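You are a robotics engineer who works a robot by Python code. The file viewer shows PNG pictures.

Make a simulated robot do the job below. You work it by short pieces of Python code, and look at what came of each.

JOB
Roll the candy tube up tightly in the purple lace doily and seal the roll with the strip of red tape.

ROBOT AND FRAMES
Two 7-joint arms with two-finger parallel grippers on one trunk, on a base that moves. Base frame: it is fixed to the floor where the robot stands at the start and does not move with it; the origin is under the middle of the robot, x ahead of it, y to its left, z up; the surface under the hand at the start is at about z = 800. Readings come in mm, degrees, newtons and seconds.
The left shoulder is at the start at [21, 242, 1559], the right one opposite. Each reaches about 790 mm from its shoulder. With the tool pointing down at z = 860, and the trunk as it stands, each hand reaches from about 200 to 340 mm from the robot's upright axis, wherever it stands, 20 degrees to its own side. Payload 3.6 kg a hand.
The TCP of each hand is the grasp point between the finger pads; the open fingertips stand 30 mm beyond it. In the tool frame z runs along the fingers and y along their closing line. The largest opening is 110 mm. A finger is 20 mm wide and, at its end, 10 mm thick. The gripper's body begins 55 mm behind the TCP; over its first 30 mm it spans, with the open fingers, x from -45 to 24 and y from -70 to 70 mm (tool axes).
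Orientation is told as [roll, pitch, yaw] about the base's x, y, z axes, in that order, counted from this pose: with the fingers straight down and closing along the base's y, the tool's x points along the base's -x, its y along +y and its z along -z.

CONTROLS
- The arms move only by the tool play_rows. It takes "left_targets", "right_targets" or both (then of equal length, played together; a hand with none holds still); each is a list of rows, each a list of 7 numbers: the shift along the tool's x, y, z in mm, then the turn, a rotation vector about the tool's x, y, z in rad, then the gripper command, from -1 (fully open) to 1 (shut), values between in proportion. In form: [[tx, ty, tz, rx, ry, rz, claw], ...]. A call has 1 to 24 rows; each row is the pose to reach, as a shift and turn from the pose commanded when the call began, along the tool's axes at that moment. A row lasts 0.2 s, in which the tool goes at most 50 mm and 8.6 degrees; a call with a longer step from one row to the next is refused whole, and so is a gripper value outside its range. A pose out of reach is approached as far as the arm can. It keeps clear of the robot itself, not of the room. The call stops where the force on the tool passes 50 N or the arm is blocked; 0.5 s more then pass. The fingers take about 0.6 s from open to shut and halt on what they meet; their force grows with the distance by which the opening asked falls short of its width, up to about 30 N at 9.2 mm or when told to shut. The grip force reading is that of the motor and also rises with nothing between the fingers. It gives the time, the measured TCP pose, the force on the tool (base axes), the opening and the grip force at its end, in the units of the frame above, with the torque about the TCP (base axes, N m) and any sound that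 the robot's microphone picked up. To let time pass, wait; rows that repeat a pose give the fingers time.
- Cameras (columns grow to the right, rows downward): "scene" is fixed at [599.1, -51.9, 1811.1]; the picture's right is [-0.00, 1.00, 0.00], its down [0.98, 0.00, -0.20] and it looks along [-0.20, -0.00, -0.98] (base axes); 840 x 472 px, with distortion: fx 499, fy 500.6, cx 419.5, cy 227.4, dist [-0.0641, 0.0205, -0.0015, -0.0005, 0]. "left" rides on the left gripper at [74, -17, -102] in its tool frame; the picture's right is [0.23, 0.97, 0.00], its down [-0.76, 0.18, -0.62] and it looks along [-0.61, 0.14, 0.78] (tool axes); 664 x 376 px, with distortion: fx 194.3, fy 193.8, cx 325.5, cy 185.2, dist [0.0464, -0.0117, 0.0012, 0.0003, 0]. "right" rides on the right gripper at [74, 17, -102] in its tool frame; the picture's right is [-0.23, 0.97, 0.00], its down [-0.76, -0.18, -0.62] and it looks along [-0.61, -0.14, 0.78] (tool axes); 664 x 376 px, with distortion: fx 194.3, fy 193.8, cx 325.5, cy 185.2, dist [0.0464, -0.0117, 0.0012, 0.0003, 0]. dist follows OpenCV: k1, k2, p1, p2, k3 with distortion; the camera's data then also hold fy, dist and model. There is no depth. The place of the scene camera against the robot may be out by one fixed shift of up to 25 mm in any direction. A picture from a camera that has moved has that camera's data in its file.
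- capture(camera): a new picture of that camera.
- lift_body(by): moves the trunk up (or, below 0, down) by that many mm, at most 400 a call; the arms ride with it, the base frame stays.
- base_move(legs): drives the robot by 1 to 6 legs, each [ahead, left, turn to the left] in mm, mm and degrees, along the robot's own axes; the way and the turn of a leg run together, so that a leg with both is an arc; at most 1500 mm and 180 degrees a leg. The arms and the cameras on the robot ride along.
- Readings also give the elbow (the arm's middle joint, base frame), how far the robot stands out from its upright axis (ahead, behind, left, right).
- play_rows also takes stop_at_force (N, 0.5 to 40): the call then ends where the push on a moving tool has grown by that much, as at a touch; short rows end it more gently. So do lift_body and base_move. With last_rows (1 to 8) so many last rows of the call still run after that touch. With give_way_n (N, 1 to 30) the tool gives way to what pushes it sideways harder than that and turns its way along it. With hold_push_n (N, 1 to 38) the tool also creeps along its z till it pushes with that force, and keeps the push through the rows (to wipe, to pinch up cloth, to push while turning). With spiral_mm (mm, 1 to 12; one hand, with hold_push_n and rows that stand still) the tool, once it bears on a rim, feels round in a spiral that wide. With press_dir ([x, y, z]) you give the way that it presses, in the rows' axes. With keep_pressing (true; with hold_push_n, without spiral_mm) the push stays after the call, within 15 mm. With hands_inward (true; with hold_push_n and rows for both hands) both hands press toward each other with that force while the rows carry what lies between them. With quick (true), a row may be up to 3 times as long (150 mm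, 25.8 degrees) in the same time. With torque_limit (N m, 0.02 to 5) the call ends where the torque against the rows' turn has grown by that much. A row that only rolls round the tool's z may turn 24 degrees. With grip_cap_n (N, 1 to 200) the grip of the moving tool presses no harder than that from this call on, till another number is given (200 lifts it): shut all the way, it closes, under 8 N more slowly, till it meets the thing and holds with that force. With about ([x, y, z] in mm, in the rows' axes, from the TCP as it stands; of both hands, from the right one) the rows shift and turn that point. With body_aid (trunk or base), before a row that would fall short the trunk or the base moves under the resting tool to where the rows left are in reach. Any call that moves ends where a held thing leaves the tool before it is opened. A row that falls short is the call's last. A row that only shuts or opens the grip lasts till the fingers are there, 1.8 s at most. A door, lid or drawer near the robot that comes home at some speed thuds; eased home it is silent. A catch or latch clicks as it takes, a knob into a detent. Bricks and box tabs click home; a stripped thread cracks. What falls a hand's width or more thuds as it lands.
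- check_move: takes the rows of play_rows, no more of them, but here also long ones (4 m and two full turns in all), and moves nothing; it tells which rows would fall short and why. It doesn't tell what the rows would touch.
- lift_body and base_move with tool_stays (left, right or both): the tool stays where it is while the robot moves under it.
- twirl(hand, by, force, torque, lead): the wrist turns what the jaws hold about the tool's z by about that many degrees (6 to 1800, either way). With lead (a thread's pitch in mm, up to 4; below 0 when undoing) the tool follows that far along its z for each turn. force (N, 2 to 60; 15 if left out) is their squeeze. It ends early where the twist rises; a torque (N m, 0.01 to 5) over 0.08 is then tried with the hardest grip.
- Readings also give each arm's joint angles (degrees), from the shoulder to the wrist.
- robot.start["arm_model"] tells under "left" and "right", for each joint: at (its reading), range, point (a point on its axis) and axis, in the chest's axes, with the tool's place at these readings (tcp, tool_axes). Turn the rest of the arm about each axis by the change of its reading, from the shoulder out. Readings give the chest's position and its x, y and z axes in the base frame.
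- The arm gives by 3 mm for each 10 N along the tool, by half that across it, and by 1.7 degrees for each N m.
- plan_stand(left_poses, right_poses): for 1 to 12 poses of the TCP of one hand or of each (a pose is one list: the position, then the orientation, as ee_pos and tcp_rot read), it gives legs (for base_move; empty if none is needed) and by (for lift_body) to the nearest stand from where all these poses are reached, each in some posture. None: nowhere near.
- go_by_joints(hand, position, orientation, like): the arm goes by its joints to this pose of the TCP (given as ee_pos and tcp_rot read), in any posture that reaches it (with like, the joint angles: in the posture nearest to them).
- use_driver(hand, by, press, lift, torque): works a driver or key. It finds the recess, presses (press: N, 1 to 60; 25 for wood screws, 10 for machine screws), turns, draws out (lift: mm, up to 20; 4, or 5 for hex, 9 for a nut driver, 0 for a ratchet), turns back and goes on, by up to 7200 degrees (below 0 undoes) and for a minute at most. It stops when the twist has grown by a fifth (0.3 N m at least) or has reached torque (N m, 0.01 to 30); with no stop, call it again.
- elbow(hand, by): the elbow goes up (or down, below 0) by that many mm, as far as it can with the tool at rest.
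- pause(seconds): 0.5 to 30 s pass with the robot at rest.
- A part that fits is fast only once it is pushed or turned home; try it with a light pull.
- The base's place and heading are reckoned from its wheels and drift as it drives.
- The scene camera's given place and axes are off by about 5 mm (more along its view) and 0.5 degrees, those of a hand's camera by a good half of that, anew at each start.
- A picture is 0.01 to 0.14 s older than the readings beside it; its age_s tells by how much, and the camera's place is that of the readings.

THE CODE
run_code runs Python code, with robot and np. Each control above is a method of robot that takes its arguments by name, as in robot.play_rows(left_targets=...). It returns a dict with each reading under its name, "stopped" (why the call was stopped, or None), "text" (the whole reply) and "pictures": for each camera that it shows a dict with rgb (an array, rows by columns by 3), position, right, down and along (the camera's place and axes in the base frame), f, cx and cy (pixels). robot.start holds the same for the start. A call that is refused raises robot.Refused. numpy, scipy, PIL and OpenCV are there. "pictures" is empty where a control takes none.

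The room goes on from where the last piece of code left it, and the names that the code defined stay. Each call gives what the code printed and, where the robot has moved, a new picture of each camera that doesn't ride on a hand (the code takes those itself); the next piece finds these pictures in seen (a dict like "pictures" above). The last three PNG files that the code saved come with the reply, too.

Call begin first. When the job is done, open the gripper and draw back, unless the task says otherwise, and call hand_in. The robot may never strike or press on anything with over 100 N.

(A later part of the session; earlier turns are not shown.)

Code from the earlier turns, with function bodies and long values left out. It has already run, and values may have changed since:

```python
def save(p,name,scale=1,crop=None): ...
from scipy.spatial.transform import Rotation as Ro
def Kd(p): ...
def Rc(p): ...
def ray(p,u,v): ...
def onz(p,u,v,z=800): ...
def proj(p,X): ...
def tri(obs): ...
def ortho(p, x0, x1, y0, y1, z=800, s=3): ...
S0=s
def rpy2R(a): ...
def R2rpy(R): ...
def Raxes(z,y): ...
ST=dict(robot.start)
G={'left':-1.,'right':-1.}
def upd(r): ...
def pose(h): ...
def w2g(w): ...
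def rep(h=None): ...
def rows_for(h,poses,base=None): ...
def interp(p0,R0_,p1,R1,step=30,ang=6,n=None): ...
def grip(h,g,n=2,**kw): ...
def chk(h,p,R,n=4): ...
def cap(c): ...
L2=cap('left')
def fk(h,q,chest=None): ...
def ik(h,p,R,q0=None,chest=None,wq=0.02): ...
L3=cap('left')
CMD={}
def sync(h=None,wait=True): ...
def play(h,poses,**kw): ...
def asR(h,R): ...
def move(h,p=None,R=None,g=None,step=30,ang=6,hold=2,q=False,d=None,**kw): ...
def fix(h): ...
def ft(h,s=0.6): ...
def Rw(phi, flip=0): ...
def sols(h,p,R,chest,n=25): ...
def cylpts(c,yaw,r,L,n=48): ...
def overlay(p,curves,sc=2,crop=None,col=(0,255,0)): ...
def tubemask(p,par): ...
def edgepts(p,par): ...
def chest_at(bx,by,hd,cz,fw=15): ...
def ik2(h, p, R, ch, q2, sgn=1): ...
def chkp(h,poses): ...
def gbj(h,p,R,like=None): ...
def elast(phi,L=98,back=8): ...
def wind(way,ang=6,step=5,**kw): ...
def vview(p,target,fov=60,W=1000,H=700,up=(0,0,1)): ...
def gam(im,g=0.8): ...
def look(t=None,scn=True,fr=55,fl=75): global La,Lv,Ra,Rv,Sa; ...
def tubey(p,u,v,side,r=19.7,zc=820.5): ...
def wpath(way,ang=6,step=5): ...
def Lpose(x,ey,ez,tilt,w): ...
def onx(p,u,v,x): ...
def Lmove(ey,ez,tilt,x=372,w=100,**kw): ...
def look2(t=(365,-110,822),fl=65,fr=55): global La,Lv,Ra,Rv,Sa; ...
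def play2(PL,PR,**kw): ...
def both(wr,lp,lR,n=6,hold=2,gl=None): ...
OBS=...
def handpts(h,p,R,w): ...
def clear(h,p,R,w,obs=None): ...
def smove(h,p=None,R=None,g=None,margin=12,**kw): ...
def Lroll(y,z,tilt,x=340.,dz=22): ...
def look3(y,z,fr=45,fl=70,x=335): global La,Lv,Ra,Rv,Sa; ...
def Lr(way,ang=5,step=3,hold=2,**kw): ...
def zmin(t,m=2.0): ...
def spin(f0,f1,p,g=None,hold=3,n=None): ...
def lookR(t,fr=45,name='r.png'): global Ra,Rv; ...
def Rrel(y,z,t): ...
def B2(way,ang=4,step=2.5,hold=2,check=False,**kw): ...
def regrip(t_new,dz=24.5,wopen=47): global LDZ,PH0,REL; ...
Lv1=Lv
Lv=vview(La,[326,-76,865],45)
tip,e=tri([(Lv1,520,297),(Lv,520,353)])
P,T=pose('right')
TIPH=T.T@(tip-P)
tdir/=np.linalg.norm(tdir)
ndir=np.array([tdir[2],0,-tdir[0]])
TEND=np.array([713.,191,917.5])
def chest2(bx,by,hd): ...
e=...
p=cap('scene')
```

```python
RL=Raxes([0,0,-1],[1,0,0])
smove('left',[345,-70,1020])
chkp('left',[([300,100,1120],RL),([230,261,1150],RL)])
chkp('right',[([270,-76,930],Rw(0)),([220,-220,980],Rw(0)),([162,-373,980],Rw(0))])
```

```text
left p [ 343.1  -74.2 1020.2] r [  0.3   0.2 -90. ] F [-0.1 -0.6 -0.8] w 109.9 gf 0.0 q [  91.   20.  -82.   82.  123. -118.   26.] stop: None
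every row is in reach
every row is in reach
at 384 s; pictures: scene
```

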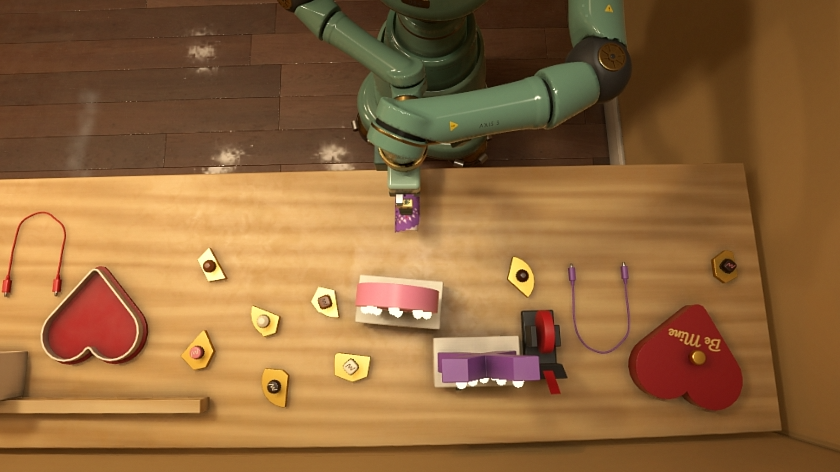

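```python
smove('left',[300,100,1120]); smove('left',[230,261,1150])
move('right',[270,-76,930],step=20);move('right',[220,-220,980],step=20);move('right',[162,-373,980],step=20)
print(ST['left_elbow'],ST['right_elbow'],ST['chest position'],ST['stands out'])
Ra=cap('right');save(gam(Ra['rgb']),'r.png',2)
```

```text
left p [ 300.5  100.  1121.2] r [  0.3   0.1 -90. ] F [ 0.5 -0.1 -0.1] w 109.9 gf 0.0 q [ 106.   52.  -83.  111.  144. -126.   29.] stop: None
left p [ 230.2  259.7 1153.9] r [  0.3   0.1 -90. ] F [-0.2 -0.4 -0.6] w 109.9 gf 0.2 q [ 116.   84.  -82.  125.  162. -141.   25.] stop: None
right p [268.8 -75.5 929. ] r [ 89.9  -0.4 -90.1] F [ 0.1  0.5 -1.2] w 40.1 gf 18.1 q [ 26.   8. -71.  98.  97.  67. -27.] stop: None
right p [ 218.6 -220.2  981.1] r [ 89.9  -0.4 -90. ] F [-0.4  0.5 -0.8] w 40.1 gf 18.2 q [ 25.  36. -65. 126. 109.  66. -28.] stop: None
right p [ 161.8 -373.6  981.6] r [ 90.   -0.4 -90. ] F [-0.5  0.  -1. ] w 40.1 gf 18.3 q [ 16.  70. -58. 131. 101.  57.   8.] stop: None
[72.6, 480.7, 1238.0] [-232.6, -551.7, 1088.5] [-147.4, -31.1, 1217.4] [463.0, 326.0, 615.0, 597.0]
at 393 s; pictures: scene, r.png
```

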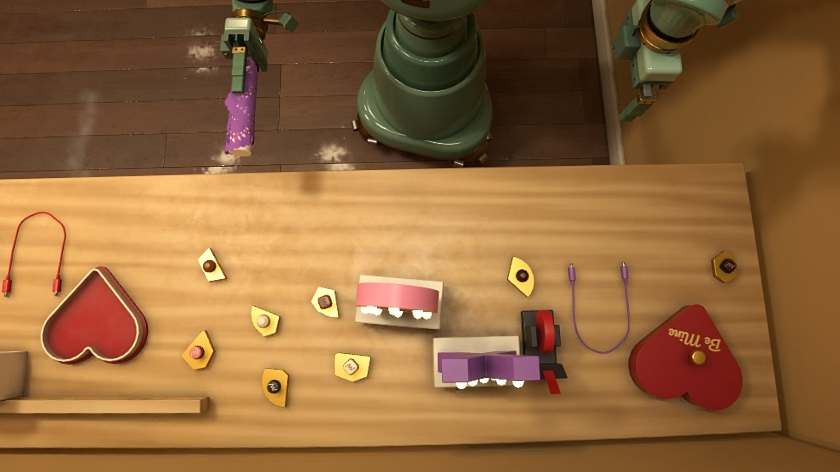

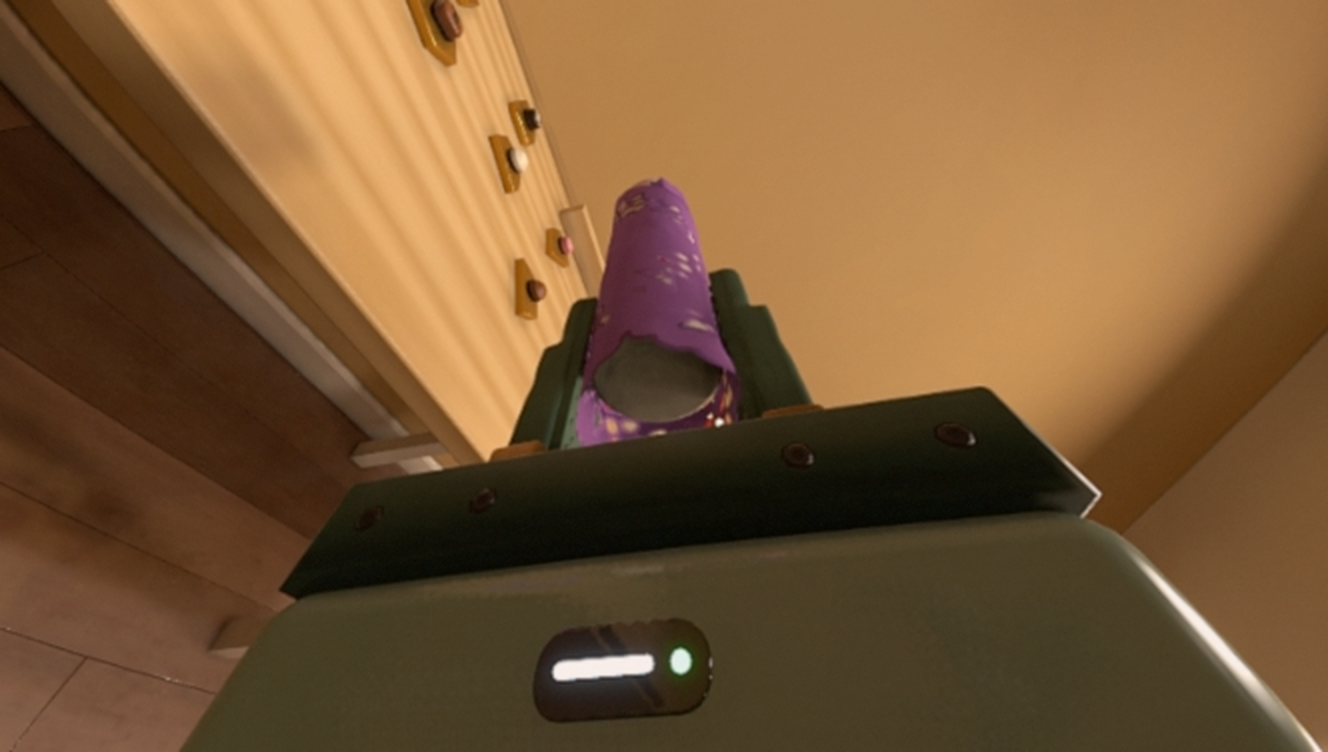

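```python
r=upd(robot.base_move(legs=[[0,0,-15],[160,138,0]]));print(r['stopped'],r['robot x, y, heading'])
sync();rep();print(ST['chest position'],ST['left_elbow'],ST['right_elbow'])
La=cap('left');save(gam(La['rgb']),'l.png',2)
```

```text
None [19.7, 20.1, -30.3]
left p [ 501.2  179.6 1152.7] r [   0.1    0.2 -105.2] F [-0.2  0.3  0.2] w 109.9 gf 0.1 q [ 116.   84.  -83.  125.  162. -141.   25.] stop: None
right p [ 270.2 -412.7  982.2] r [  90.1   -0.4 -105. ] F [-0.3 -0.3 -1. ] w 40.1 gf 17.5 q [ 16.  70. -58. 131. 101.  57.   8.] stop: None
[60.8, -2.9, 1217.6] [404.5, 430.2, 1241.6] [-153.0, -483.7, 1085.6]
at 402 s; pictures: scene, l.png
```

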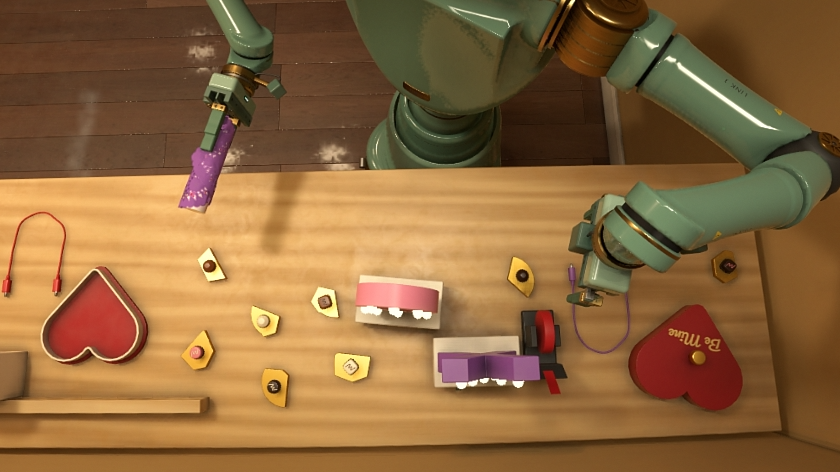

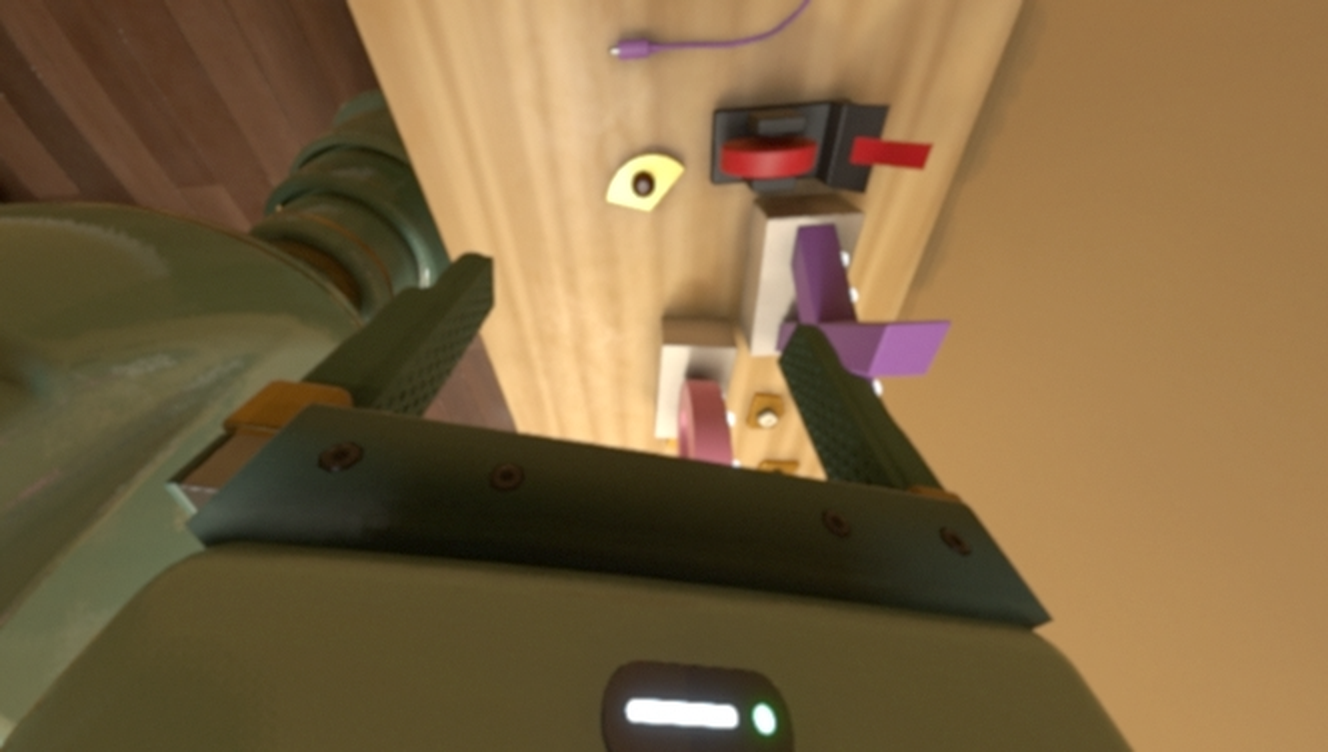

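```python
L0=La
smove('left',[600,230,1130],RL,g=w2g(40));L1=cap('left')
chkp('left',[([690,230,1100],RL),([700,230,1010],RL),([706,191,1000],RL),([706,191,930],RL)])
smove('left',[690,235,1090]);L2=cap('left')
print(ST['left_elbow'],ST['chest position'])
save(gam(L1['rgb']),'l1.png',2);save(gam(L2['rgb']),'l2.png',2)
```

```text
left p [ 601.2  229.9 1129.6] r [  0.2  -0.2 -90. ] F [0.5 0.6 0.1] w 78.4 gf 0.3 q [ 108.   83.  -83.  104.  147. -136.   13.] stop: None
every row is in reach
left p [ 689.9  234.1 1089.3] r [  0.3   0.  -89.9] F [ 0.6  0.7 -0.6] w 41.7 gf 0.1 q [  99.   73.  -81.   81.  133. -126.   -7.] stop: None
[446.5, 384.2, 1226.5] [60.9, -2.8, 1217.6]
at 406 s; pictures: scene, l1.png, l2.png
```

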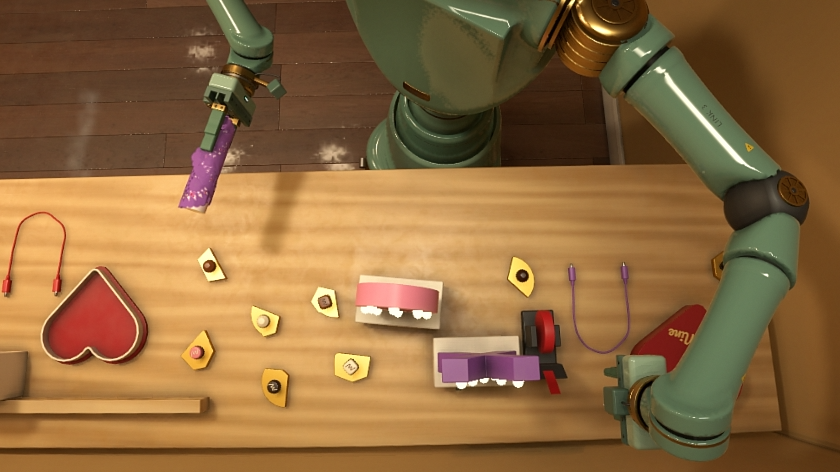

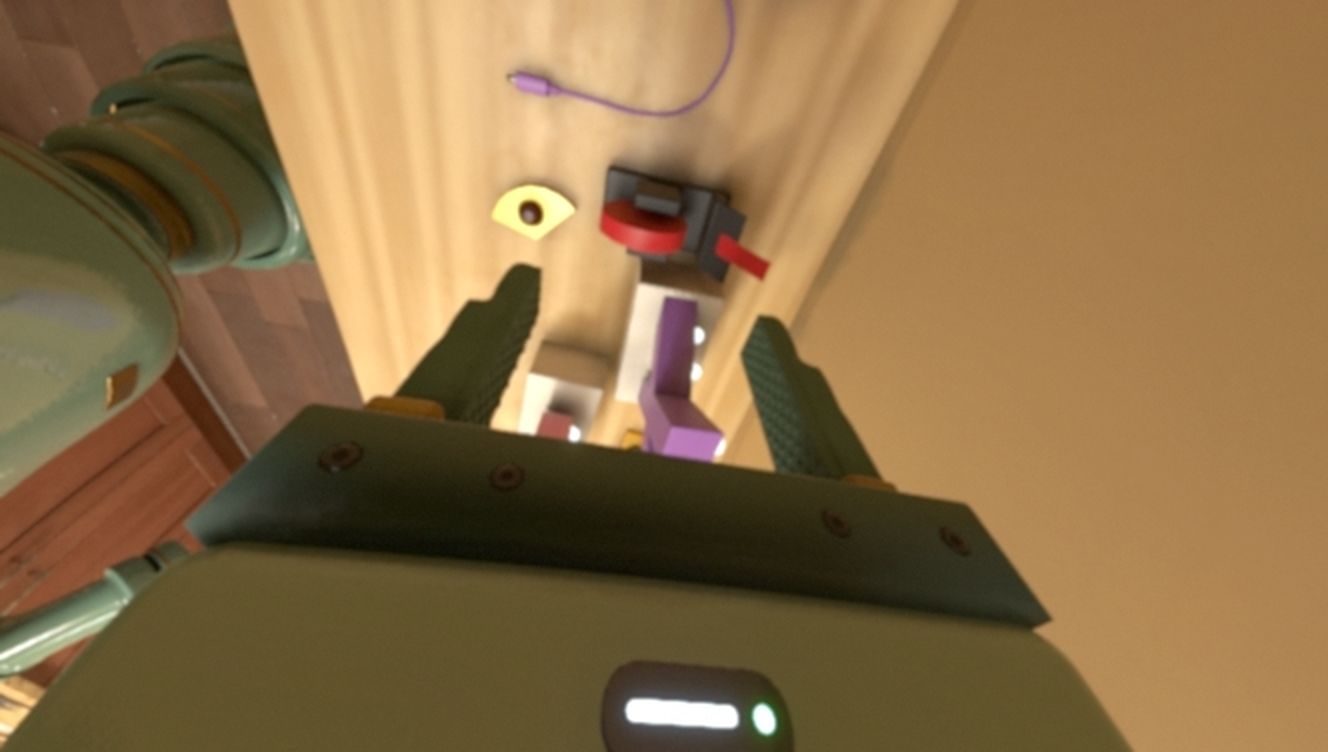

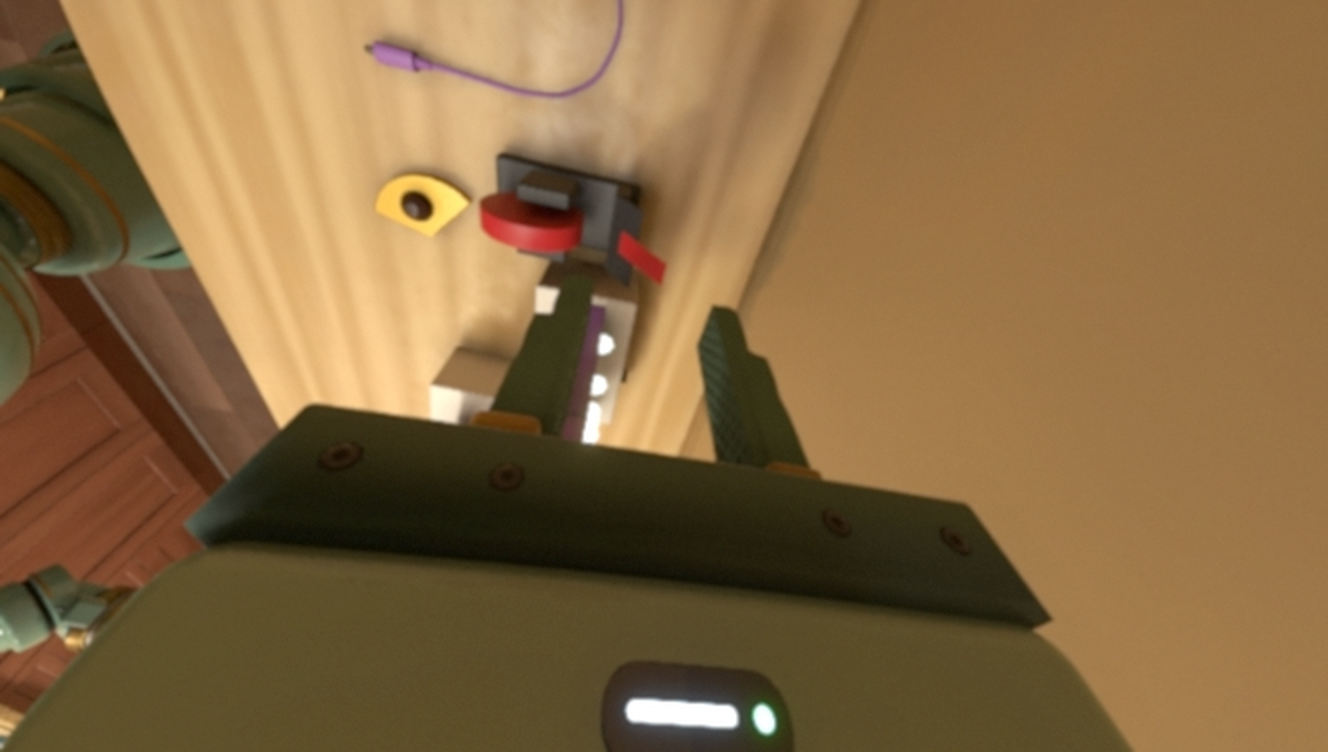

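```python
smove('left',[700,240,985],hold=4);L3=cap('left')
smove('left',[640,240,985],hold=4);L4=cap('left')
print(ST['left_elbow'])
T0=[700,191,895]
V3=vview(L3,T0,30);V4=vview(L4,T0,30);V0=vview(L0,T0,18)
save(gam(V3['rgb']),'l1.png');save(gam(V4['rgb']),'l2.png');save(gam(V0['rgb']),'l3.png')
```

```text
left p [700.6 239.7 987.4] r [ -0.2   0.1 -89.8] F [0.1 0.2 0.1] w 39.8 gf 0.1 q [  87.   72.  -84.   78.  121. -105.  -21.] stop: None
left p [641.3 241.4 986.7] r [ -0.1   0.1 -89.8] F [ 0.2 -1.  -0.1] w 39.8 gf 0.1 q [  86.   81.  -84.   96.  120. -102.  -13.] stop: None
[418.5, 423.5, 1203.7]
at 409 s; pictures: scene, l1.png, l2.png, l3.png
```

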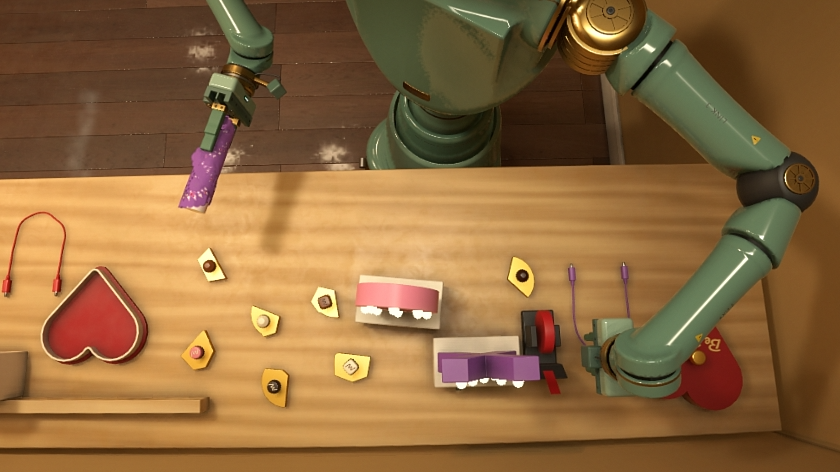

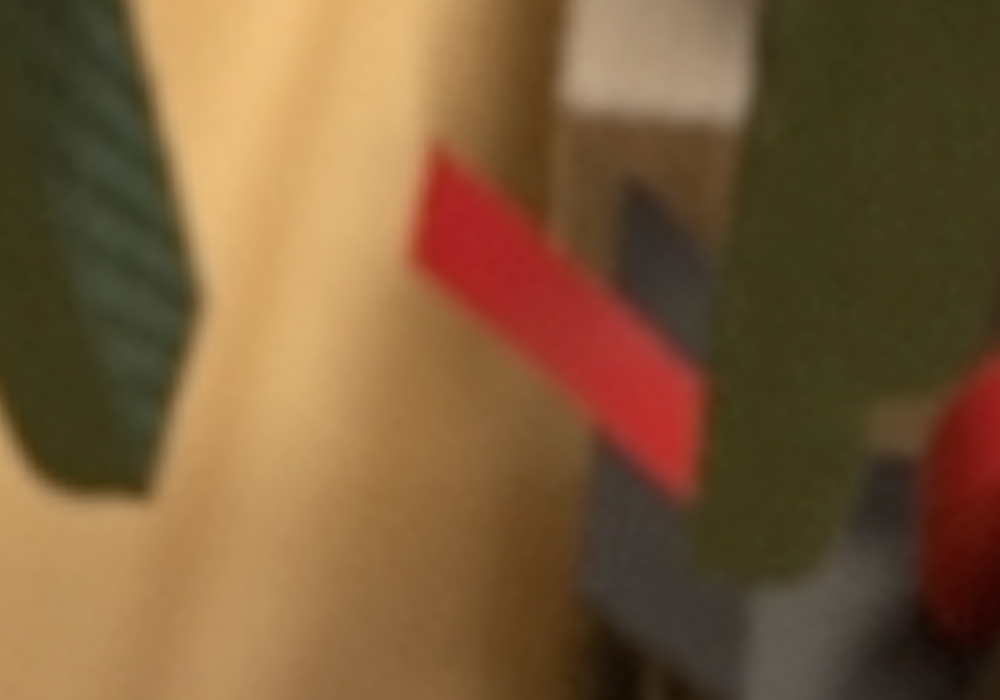

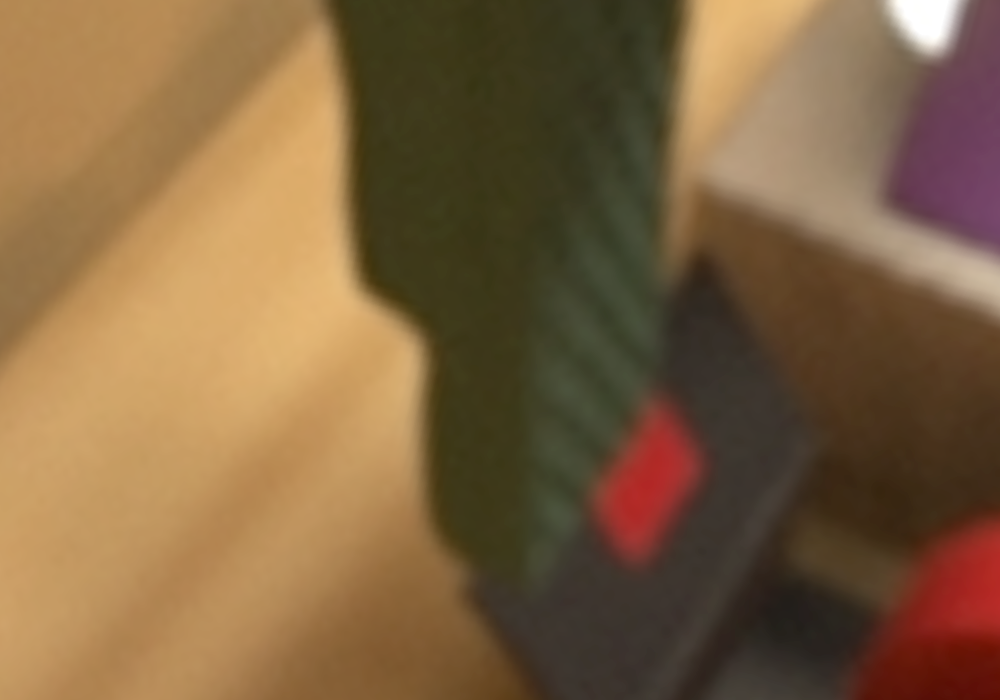

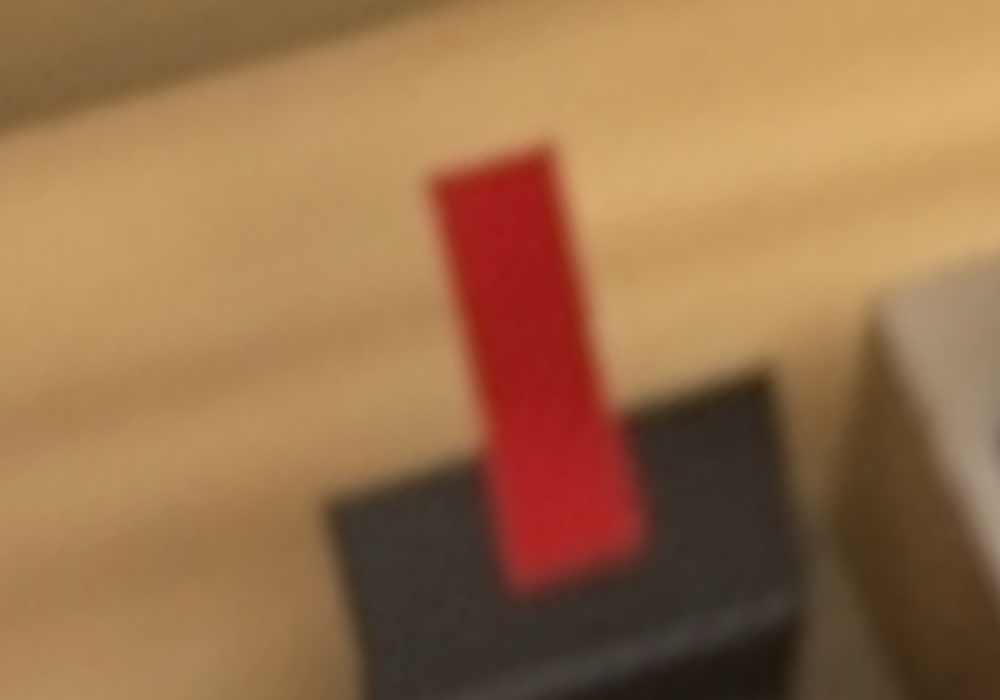

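```python
smove('left',[690,215,985],hold=4);L5=cap('left')
V5=vview(L5,T0,30);V1=vview(L1,T0,18);V2=vview(L2,T0,18)
save(gam(V5['rgb']),'l1.png');save(gam(V1['rgb']),'l2.png');save(gam(V2['rgb']),'l3.png')
print(tri([(V3,435,140),(V0,555,140)]),tri([(V3,412,262),(V0,428,178)]))
print(tri([(V4,660,392),(V0,651,548)]),tri([(V4,640,572),(V3,690,503),(V0,513,602)]))
print('plate',tri([(V3,625,172),(V4,703,248),(V0,772,365)]),tri([(V3,582,595),(V4,465,590),(V0,325,503)]))
```

```text
left p [691.8 216.3 986.4] r [  0.1   0.1 -89.9] F [ 0.  -0.3 -0.1] w 39.8 gf 0.1 q [  86.   71.  -83.   82.  120. -105.  -16.] stop: None
(array([709.7, 181. , 924. ]), [1.3, 1.3]) (array([709.5, 197.8, 923.6]), [1.4, 1.4])
(array([680.1, 176.1, 876. ]), [4.8, 4.8]) (array([674. , 197.8, 873.4]), [0.7, 0.4, 0.4])
plate (array([688.1, 157.1, 890. ]), [0.4, 0.9, 1.2]) (array([686.8, 219.9, 890. ]), [0.8, 0.9, 1.5])
at 411 s; pictures: scene, l1.png, l2.png, l3.png
```

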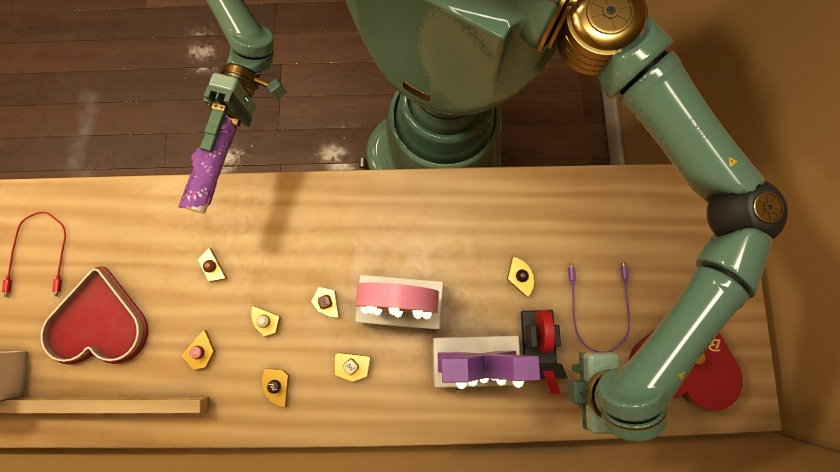

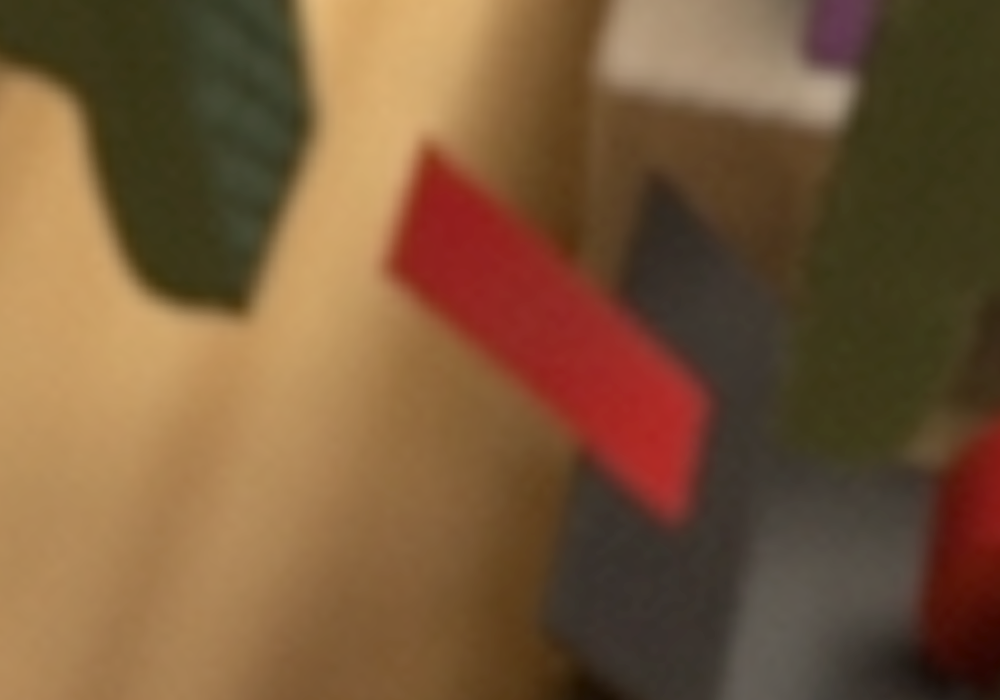

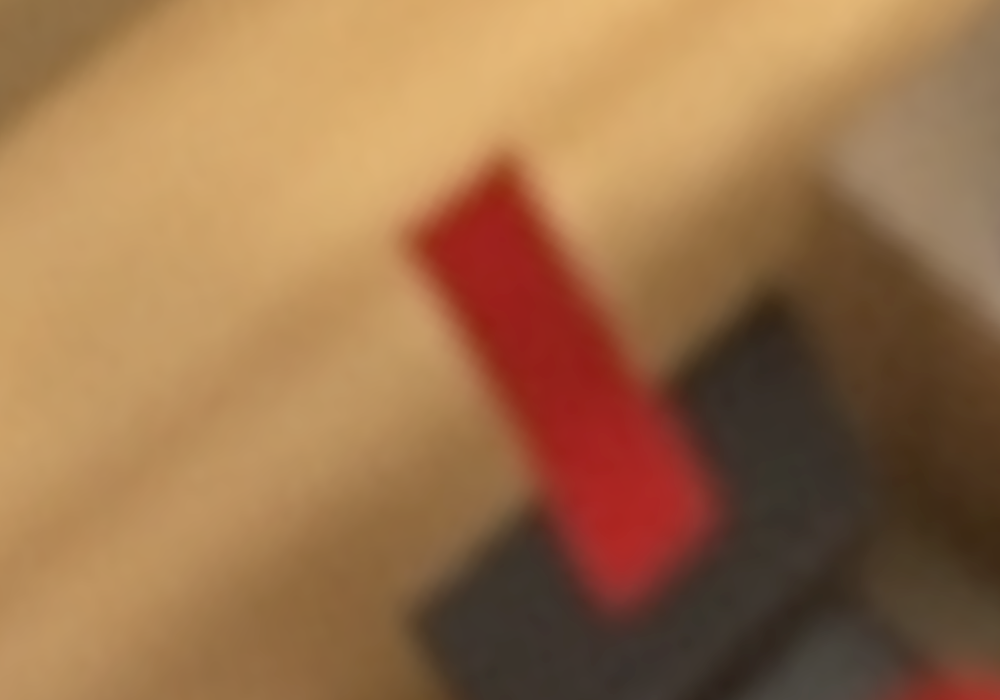

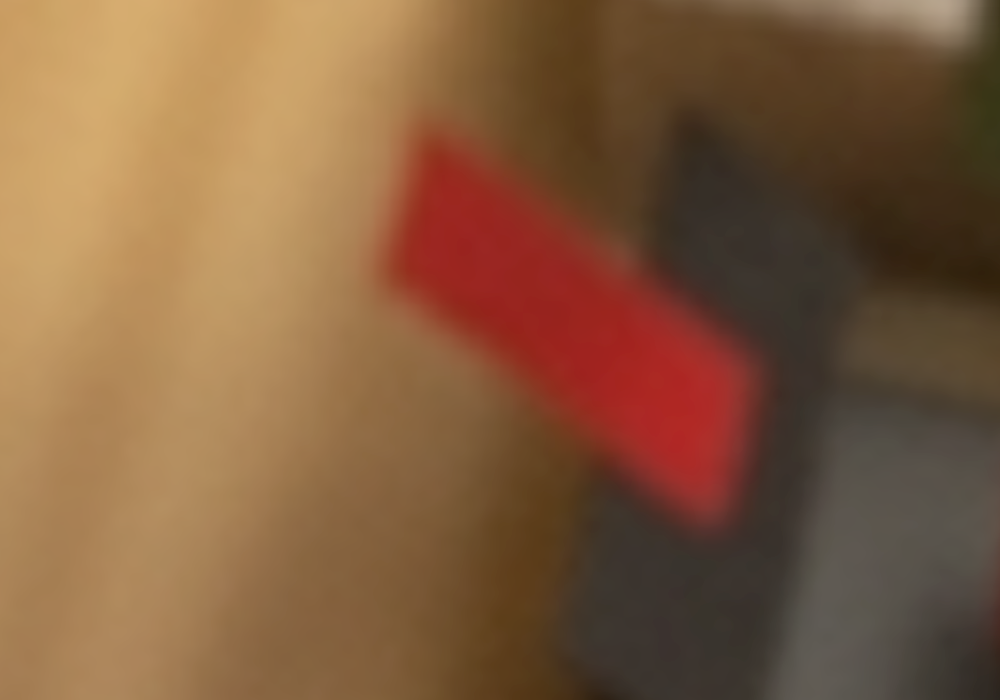

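```python
A=tri([(V3,435,140),(V0,555,140),(V5,428,138),(V1,508,143),(V2,420,110)])
B=tri([(V3,412,262),(V0,428,178),(V5,385,268),(V1,400,238),(V2,380,275)])
C=tri([(V4,704,465),(V0,651,548),(V5,713,400),(V1,730,515),(V2,770,365)])
D=tri([(V4,640,572),(V3,690,503),(V0,513,602),(V5,682,530),(V1,615,625),(V2,715,542)])
for x in (A,B,C,D):print(x)
print('plate',tri([(V3,625,172),(V4,703,248),(V0,772,365),(V5,655,168),(V1,775,280)]),tri([(V3,582,595),(V4,465,590),(V0,325,503),(V5,543,622),(V1,405,625)]))
XT=[665,110,1050]
W0=vview(L0,XT,40);W1=vview(L1,XT,50)
save(gam(W0['rgb']),'l1.png');save(gam(W1['rgb']),'l2.png');save(gam(L5['rgb']),'l3.png',2)
```

```text
(array([710. , 180.8, 922.3]), [1.0, 1.9, 1.2, 1.7, 1.1])
(array([709.7, 197.7, 922.1]), [0.9, 2.0, 1.0, 1.7, 0.8])
(array([674. , 178.5, 873.4]), [0.7, 2.2, 1.4, 2.0, 1.4])
(array([674. , 197.8, 872. ]), [0.0, 1.0, 1.0, 0.7, 2.3, 0.7])
plate (array([687.7, 157.5, 889.6]), [0.5, 0.2, 1.8, 0.7, 2.2]) (array([686.6, 220.1, 889.2]), [0.5, 0.4, 2.1, 0.8, 2.4])
at 411 s; pictures: l1.png, l2.png, l3.png
```

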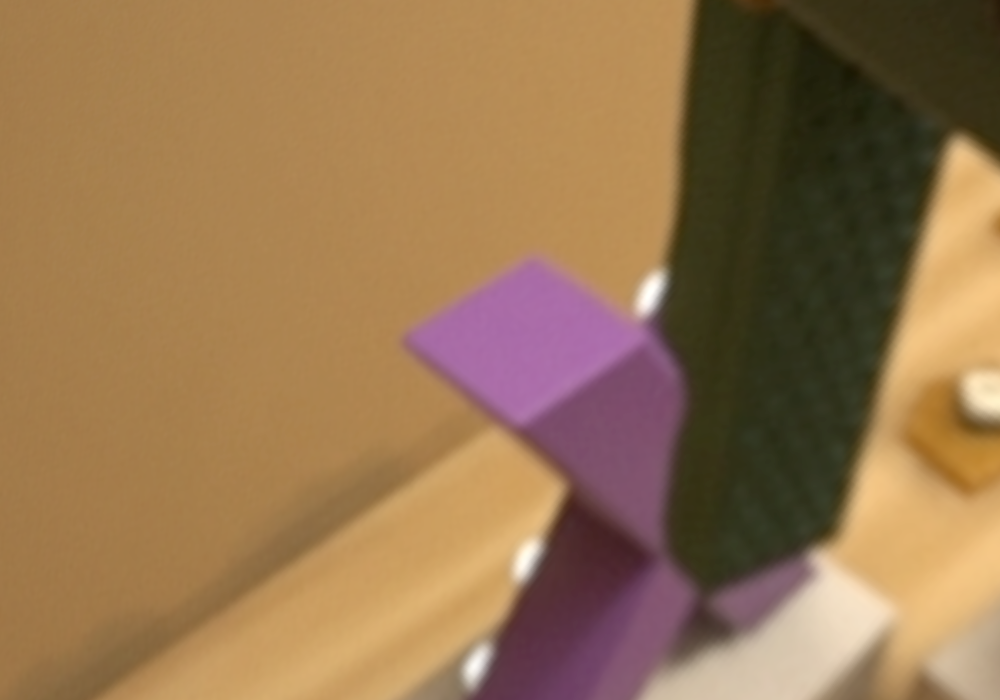

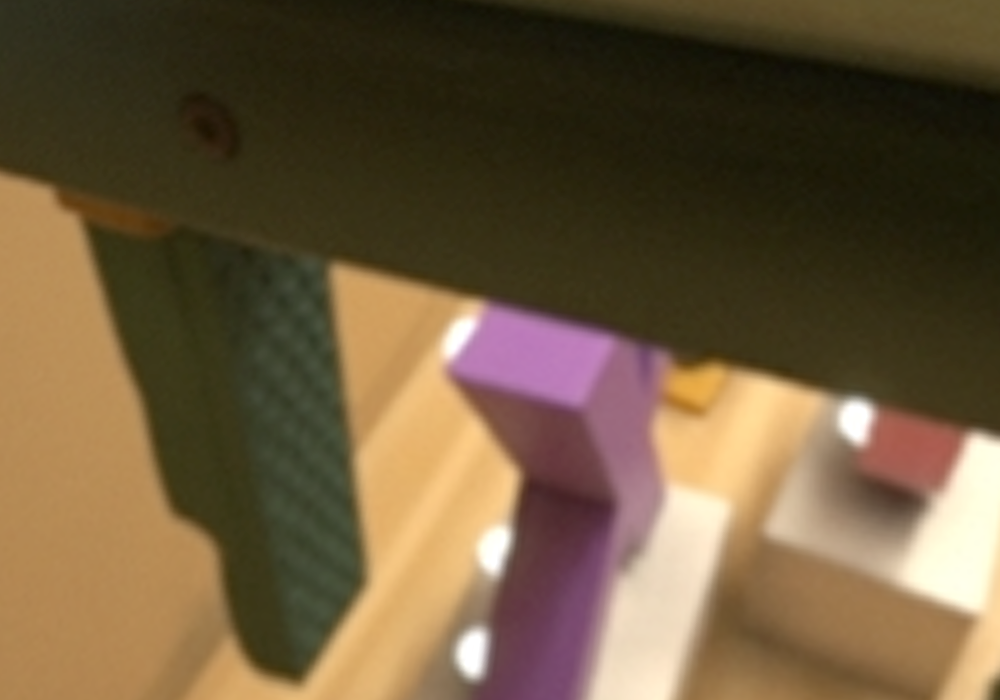

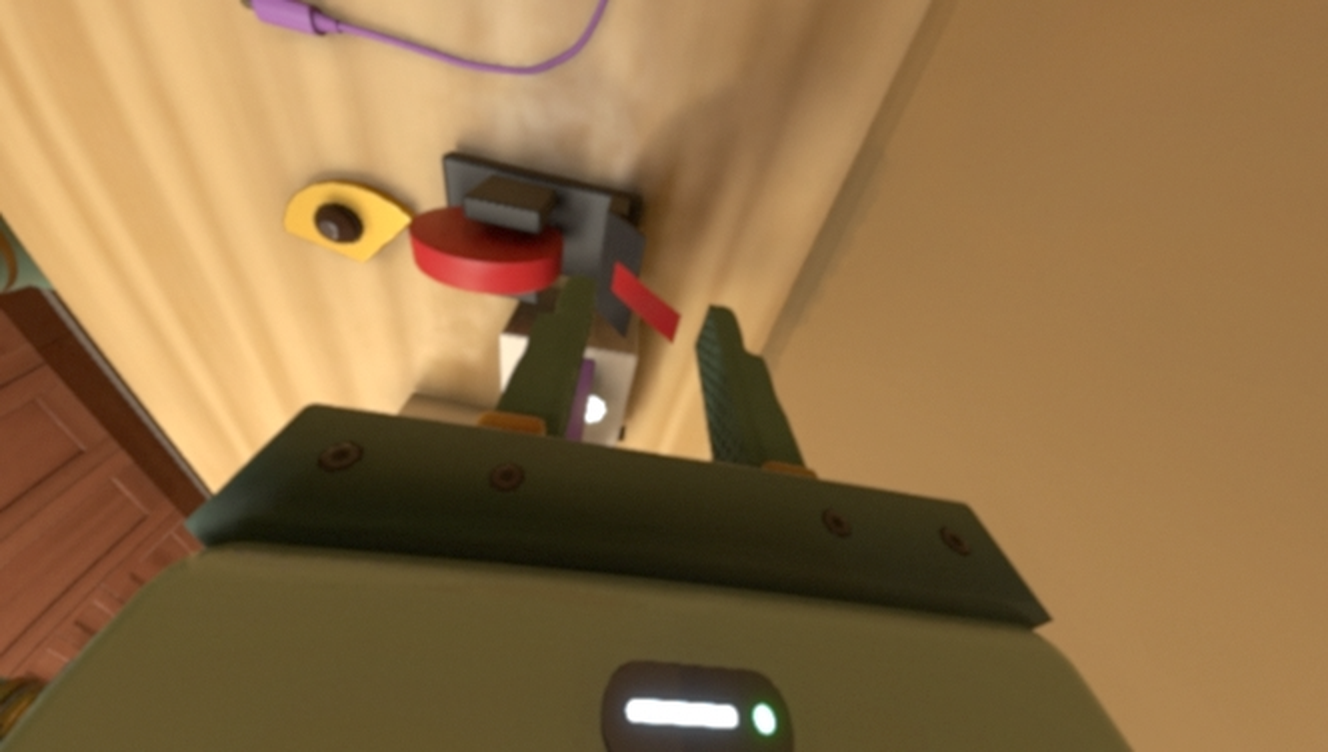

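```python
print(tri([(W0,402,340),(W1,448,372)]),tri([(W0,520,428),(W1,580,408)]))
Sa=cap('scene');save(Sa,'s.png',4,(500,320,720,460))
```

```text
(array([ 668.9,  133.4, 1062.5]), [1.8, 1.8]) (array([ 636.8,  130.4, 1059.8]), [1.7, 1.7])
at 411 s; pictures: s.png
```

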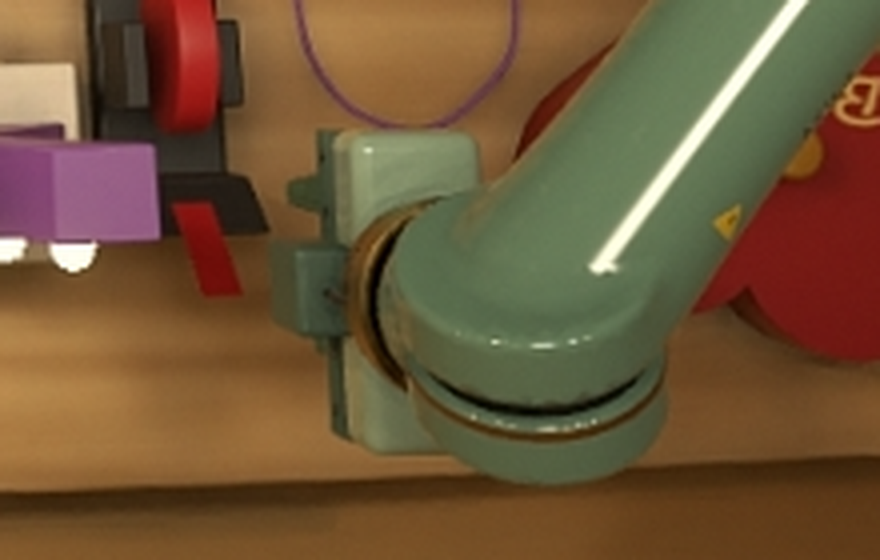

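```python
OBS['X']=([635,-25,880],[680,135,1064])
smove('left',[702,205,985],margin=8);smove('left',[702,190,975],margin=8,step=10,hold=3)
r=smove('left',[702,189.5,941],margin=8,step=10,hold=3,stop_at_force=4)
L6=cap('left');V6=vview(L6,[702,189,912],35);save(gam(V6['rgb']),'l1.png');save(gam(L6['rgb']),'l.png',2)
```

```text
left p [702.8 205.6 986.5] r [  0.1   0.1 -89.9] F [-0.3  0.4  0.1] w 39.8 gf 0.1 q [  86.   68.  -82.   77.  120. -106.  -17.] stop: None
left p [704.  190.3 974.9] r [  0.1   0.1 -89.9] F [ 0.  -0.3  0.1] w 39.8 gf 0.0 q [  85.   66.  -82.   77.  118. -104.  -16.] stop: None
left p [704.  189.9 940.7] r [  0.1   0.2 -89.9] F [0.3 0.4 1.1] w 39.8 gf 0.2 q [ 81.  65. -82.  76. 115. -98. -19.] stop: None
at 415 s; pictures: scene, l1.png, l.png
```

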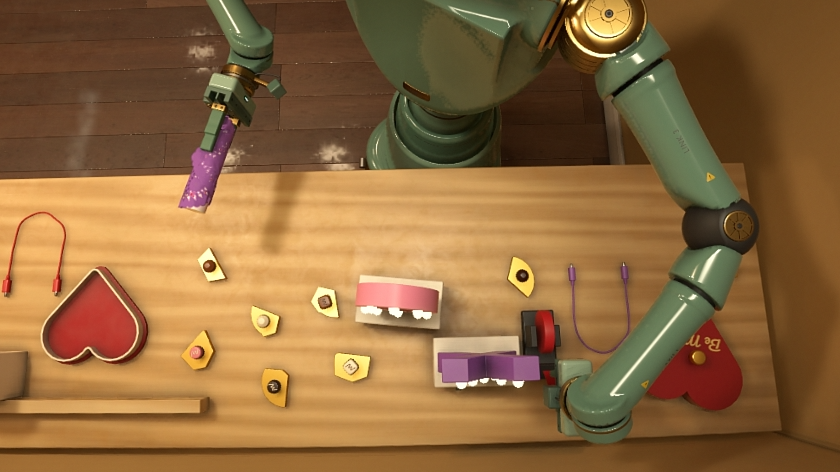

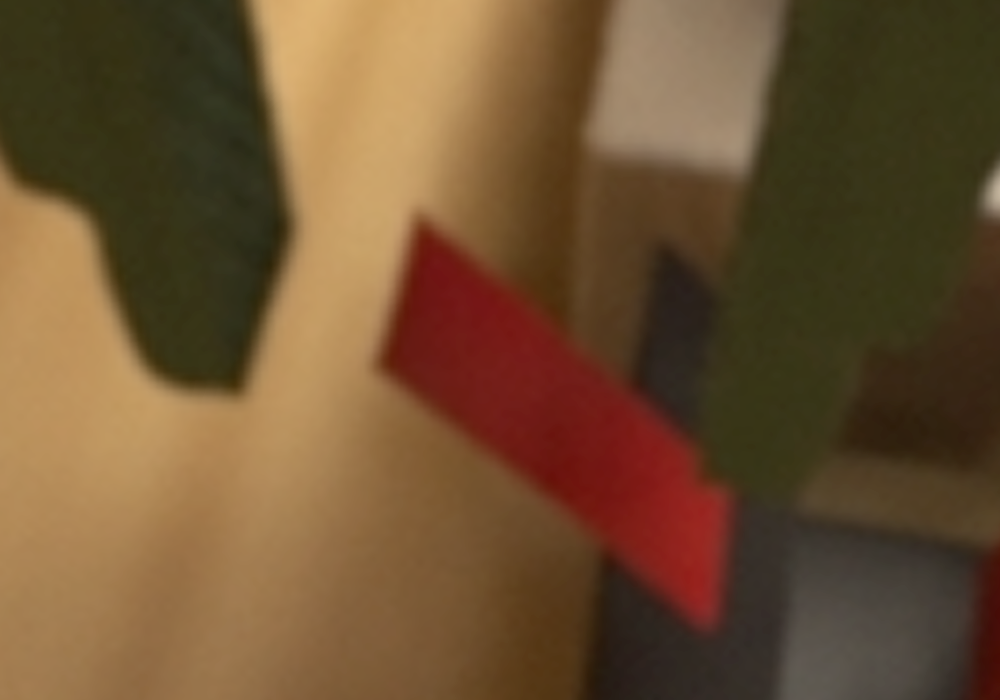

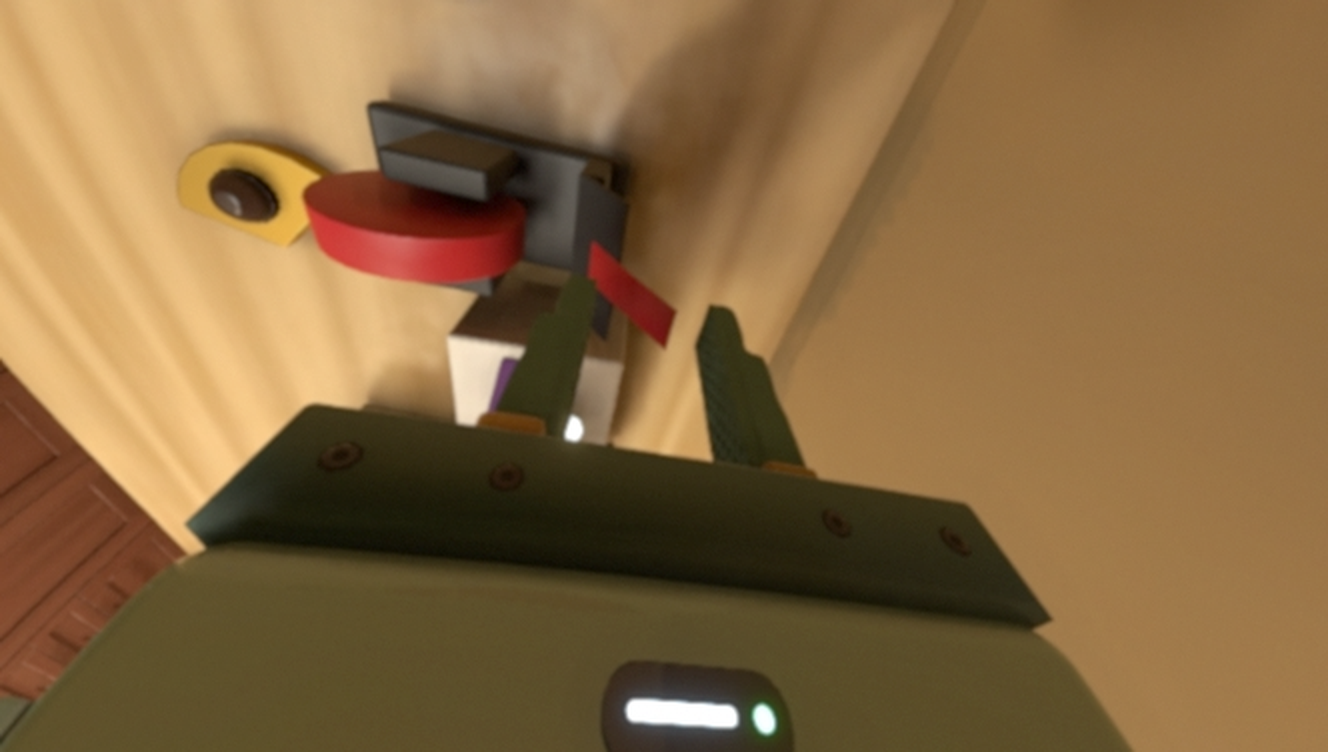

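```python
p,R=pose('left')
print(proj(V6,np.array([p+R@[x,s*19.9,30] for s in(1,-1) for x in(10,-10)])).round())
print(tri([(V6,420,208),(V3,435,140),(V5,428,138),(V0,555,140)]),tri([(V6,376,368),(V3,412,262),(V5,385,268),(V0,428,178)]))
print(tri([(V6,420,208),(V3,435,140),(V5,428,138)]),tri([(V6,376,368),(V3,412,262),(V5,385,268)]))
for y in (197.5,199,200.5):
    o,w=ray(V6,376,368);print(o+w*(y-o[1])/w[1]);o,w=ray(V6,420,208);print(o+w*(y-19-o[1])/w[1])
```

```text
[[249. 415.]
 [305. 243.]
 [666. 492.]
 [696. 311.]]
(array([710.5, 181.1, 922.5]), [0.8, 1.5, 1.0, 1.7]) (array([710.4, 198. , 922.2]), [1.1, 1.6, 0.6, 1.6])
(array([707.8, 190. , 934.4]), [0.9, 0.8, 0.2]) (array([708.2, 204.1, 931.5]), [1.0, 1.0, 0.2])
[711.6 197.5 919.7]
[712.1 178.5 918.1]
[711.  199.  922.5]
[711.6 180.  920.3]
[710.5 200.5 925.3]
[711.2 181.5 922.5]
at 415 s; pictures: none, as the robot has not moved
```

```python
move('left',d=[-1.5,0,-1.5],hold=3)
p,R=CMD['left']
r=play('left',[(p,R,w2g(w)) for w in (30,22,16,12,8,4,0,0,0,0)],grip_cap_n=200);rep('left')
ft('left')
L7=cap('left');V7=vview(L7,[702,189,912],35);save(gam(V7['rgb']),'l1.png');save(gam(L7['rgb']),'l.png',2)
```

```text
left p [701.9 190.2 940.3] r [  0.1   0.2 -89.9] F [0.3 0.1 0. ] w 39.8 gf 0.0 q [ 81.  65. -82.  76. 115. -98. -19.] stop: None
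left p [700.8 189.7 939.8] r [  0.    0.2 -89.9] F [ 0.1 -0.1  0.3] w 1.2 gf 30.2 q [ 82.  65. -85.  76. 115. -97. -19.] stop: None
left p [700.9 189.7 939.9] r [  0.    0.1 -89.8] F [0.  0.2 0.1] T [-0.01, -0.02, 0.0] w 1.2
at 419 s; pictures: scene, l1.png, l.png
```

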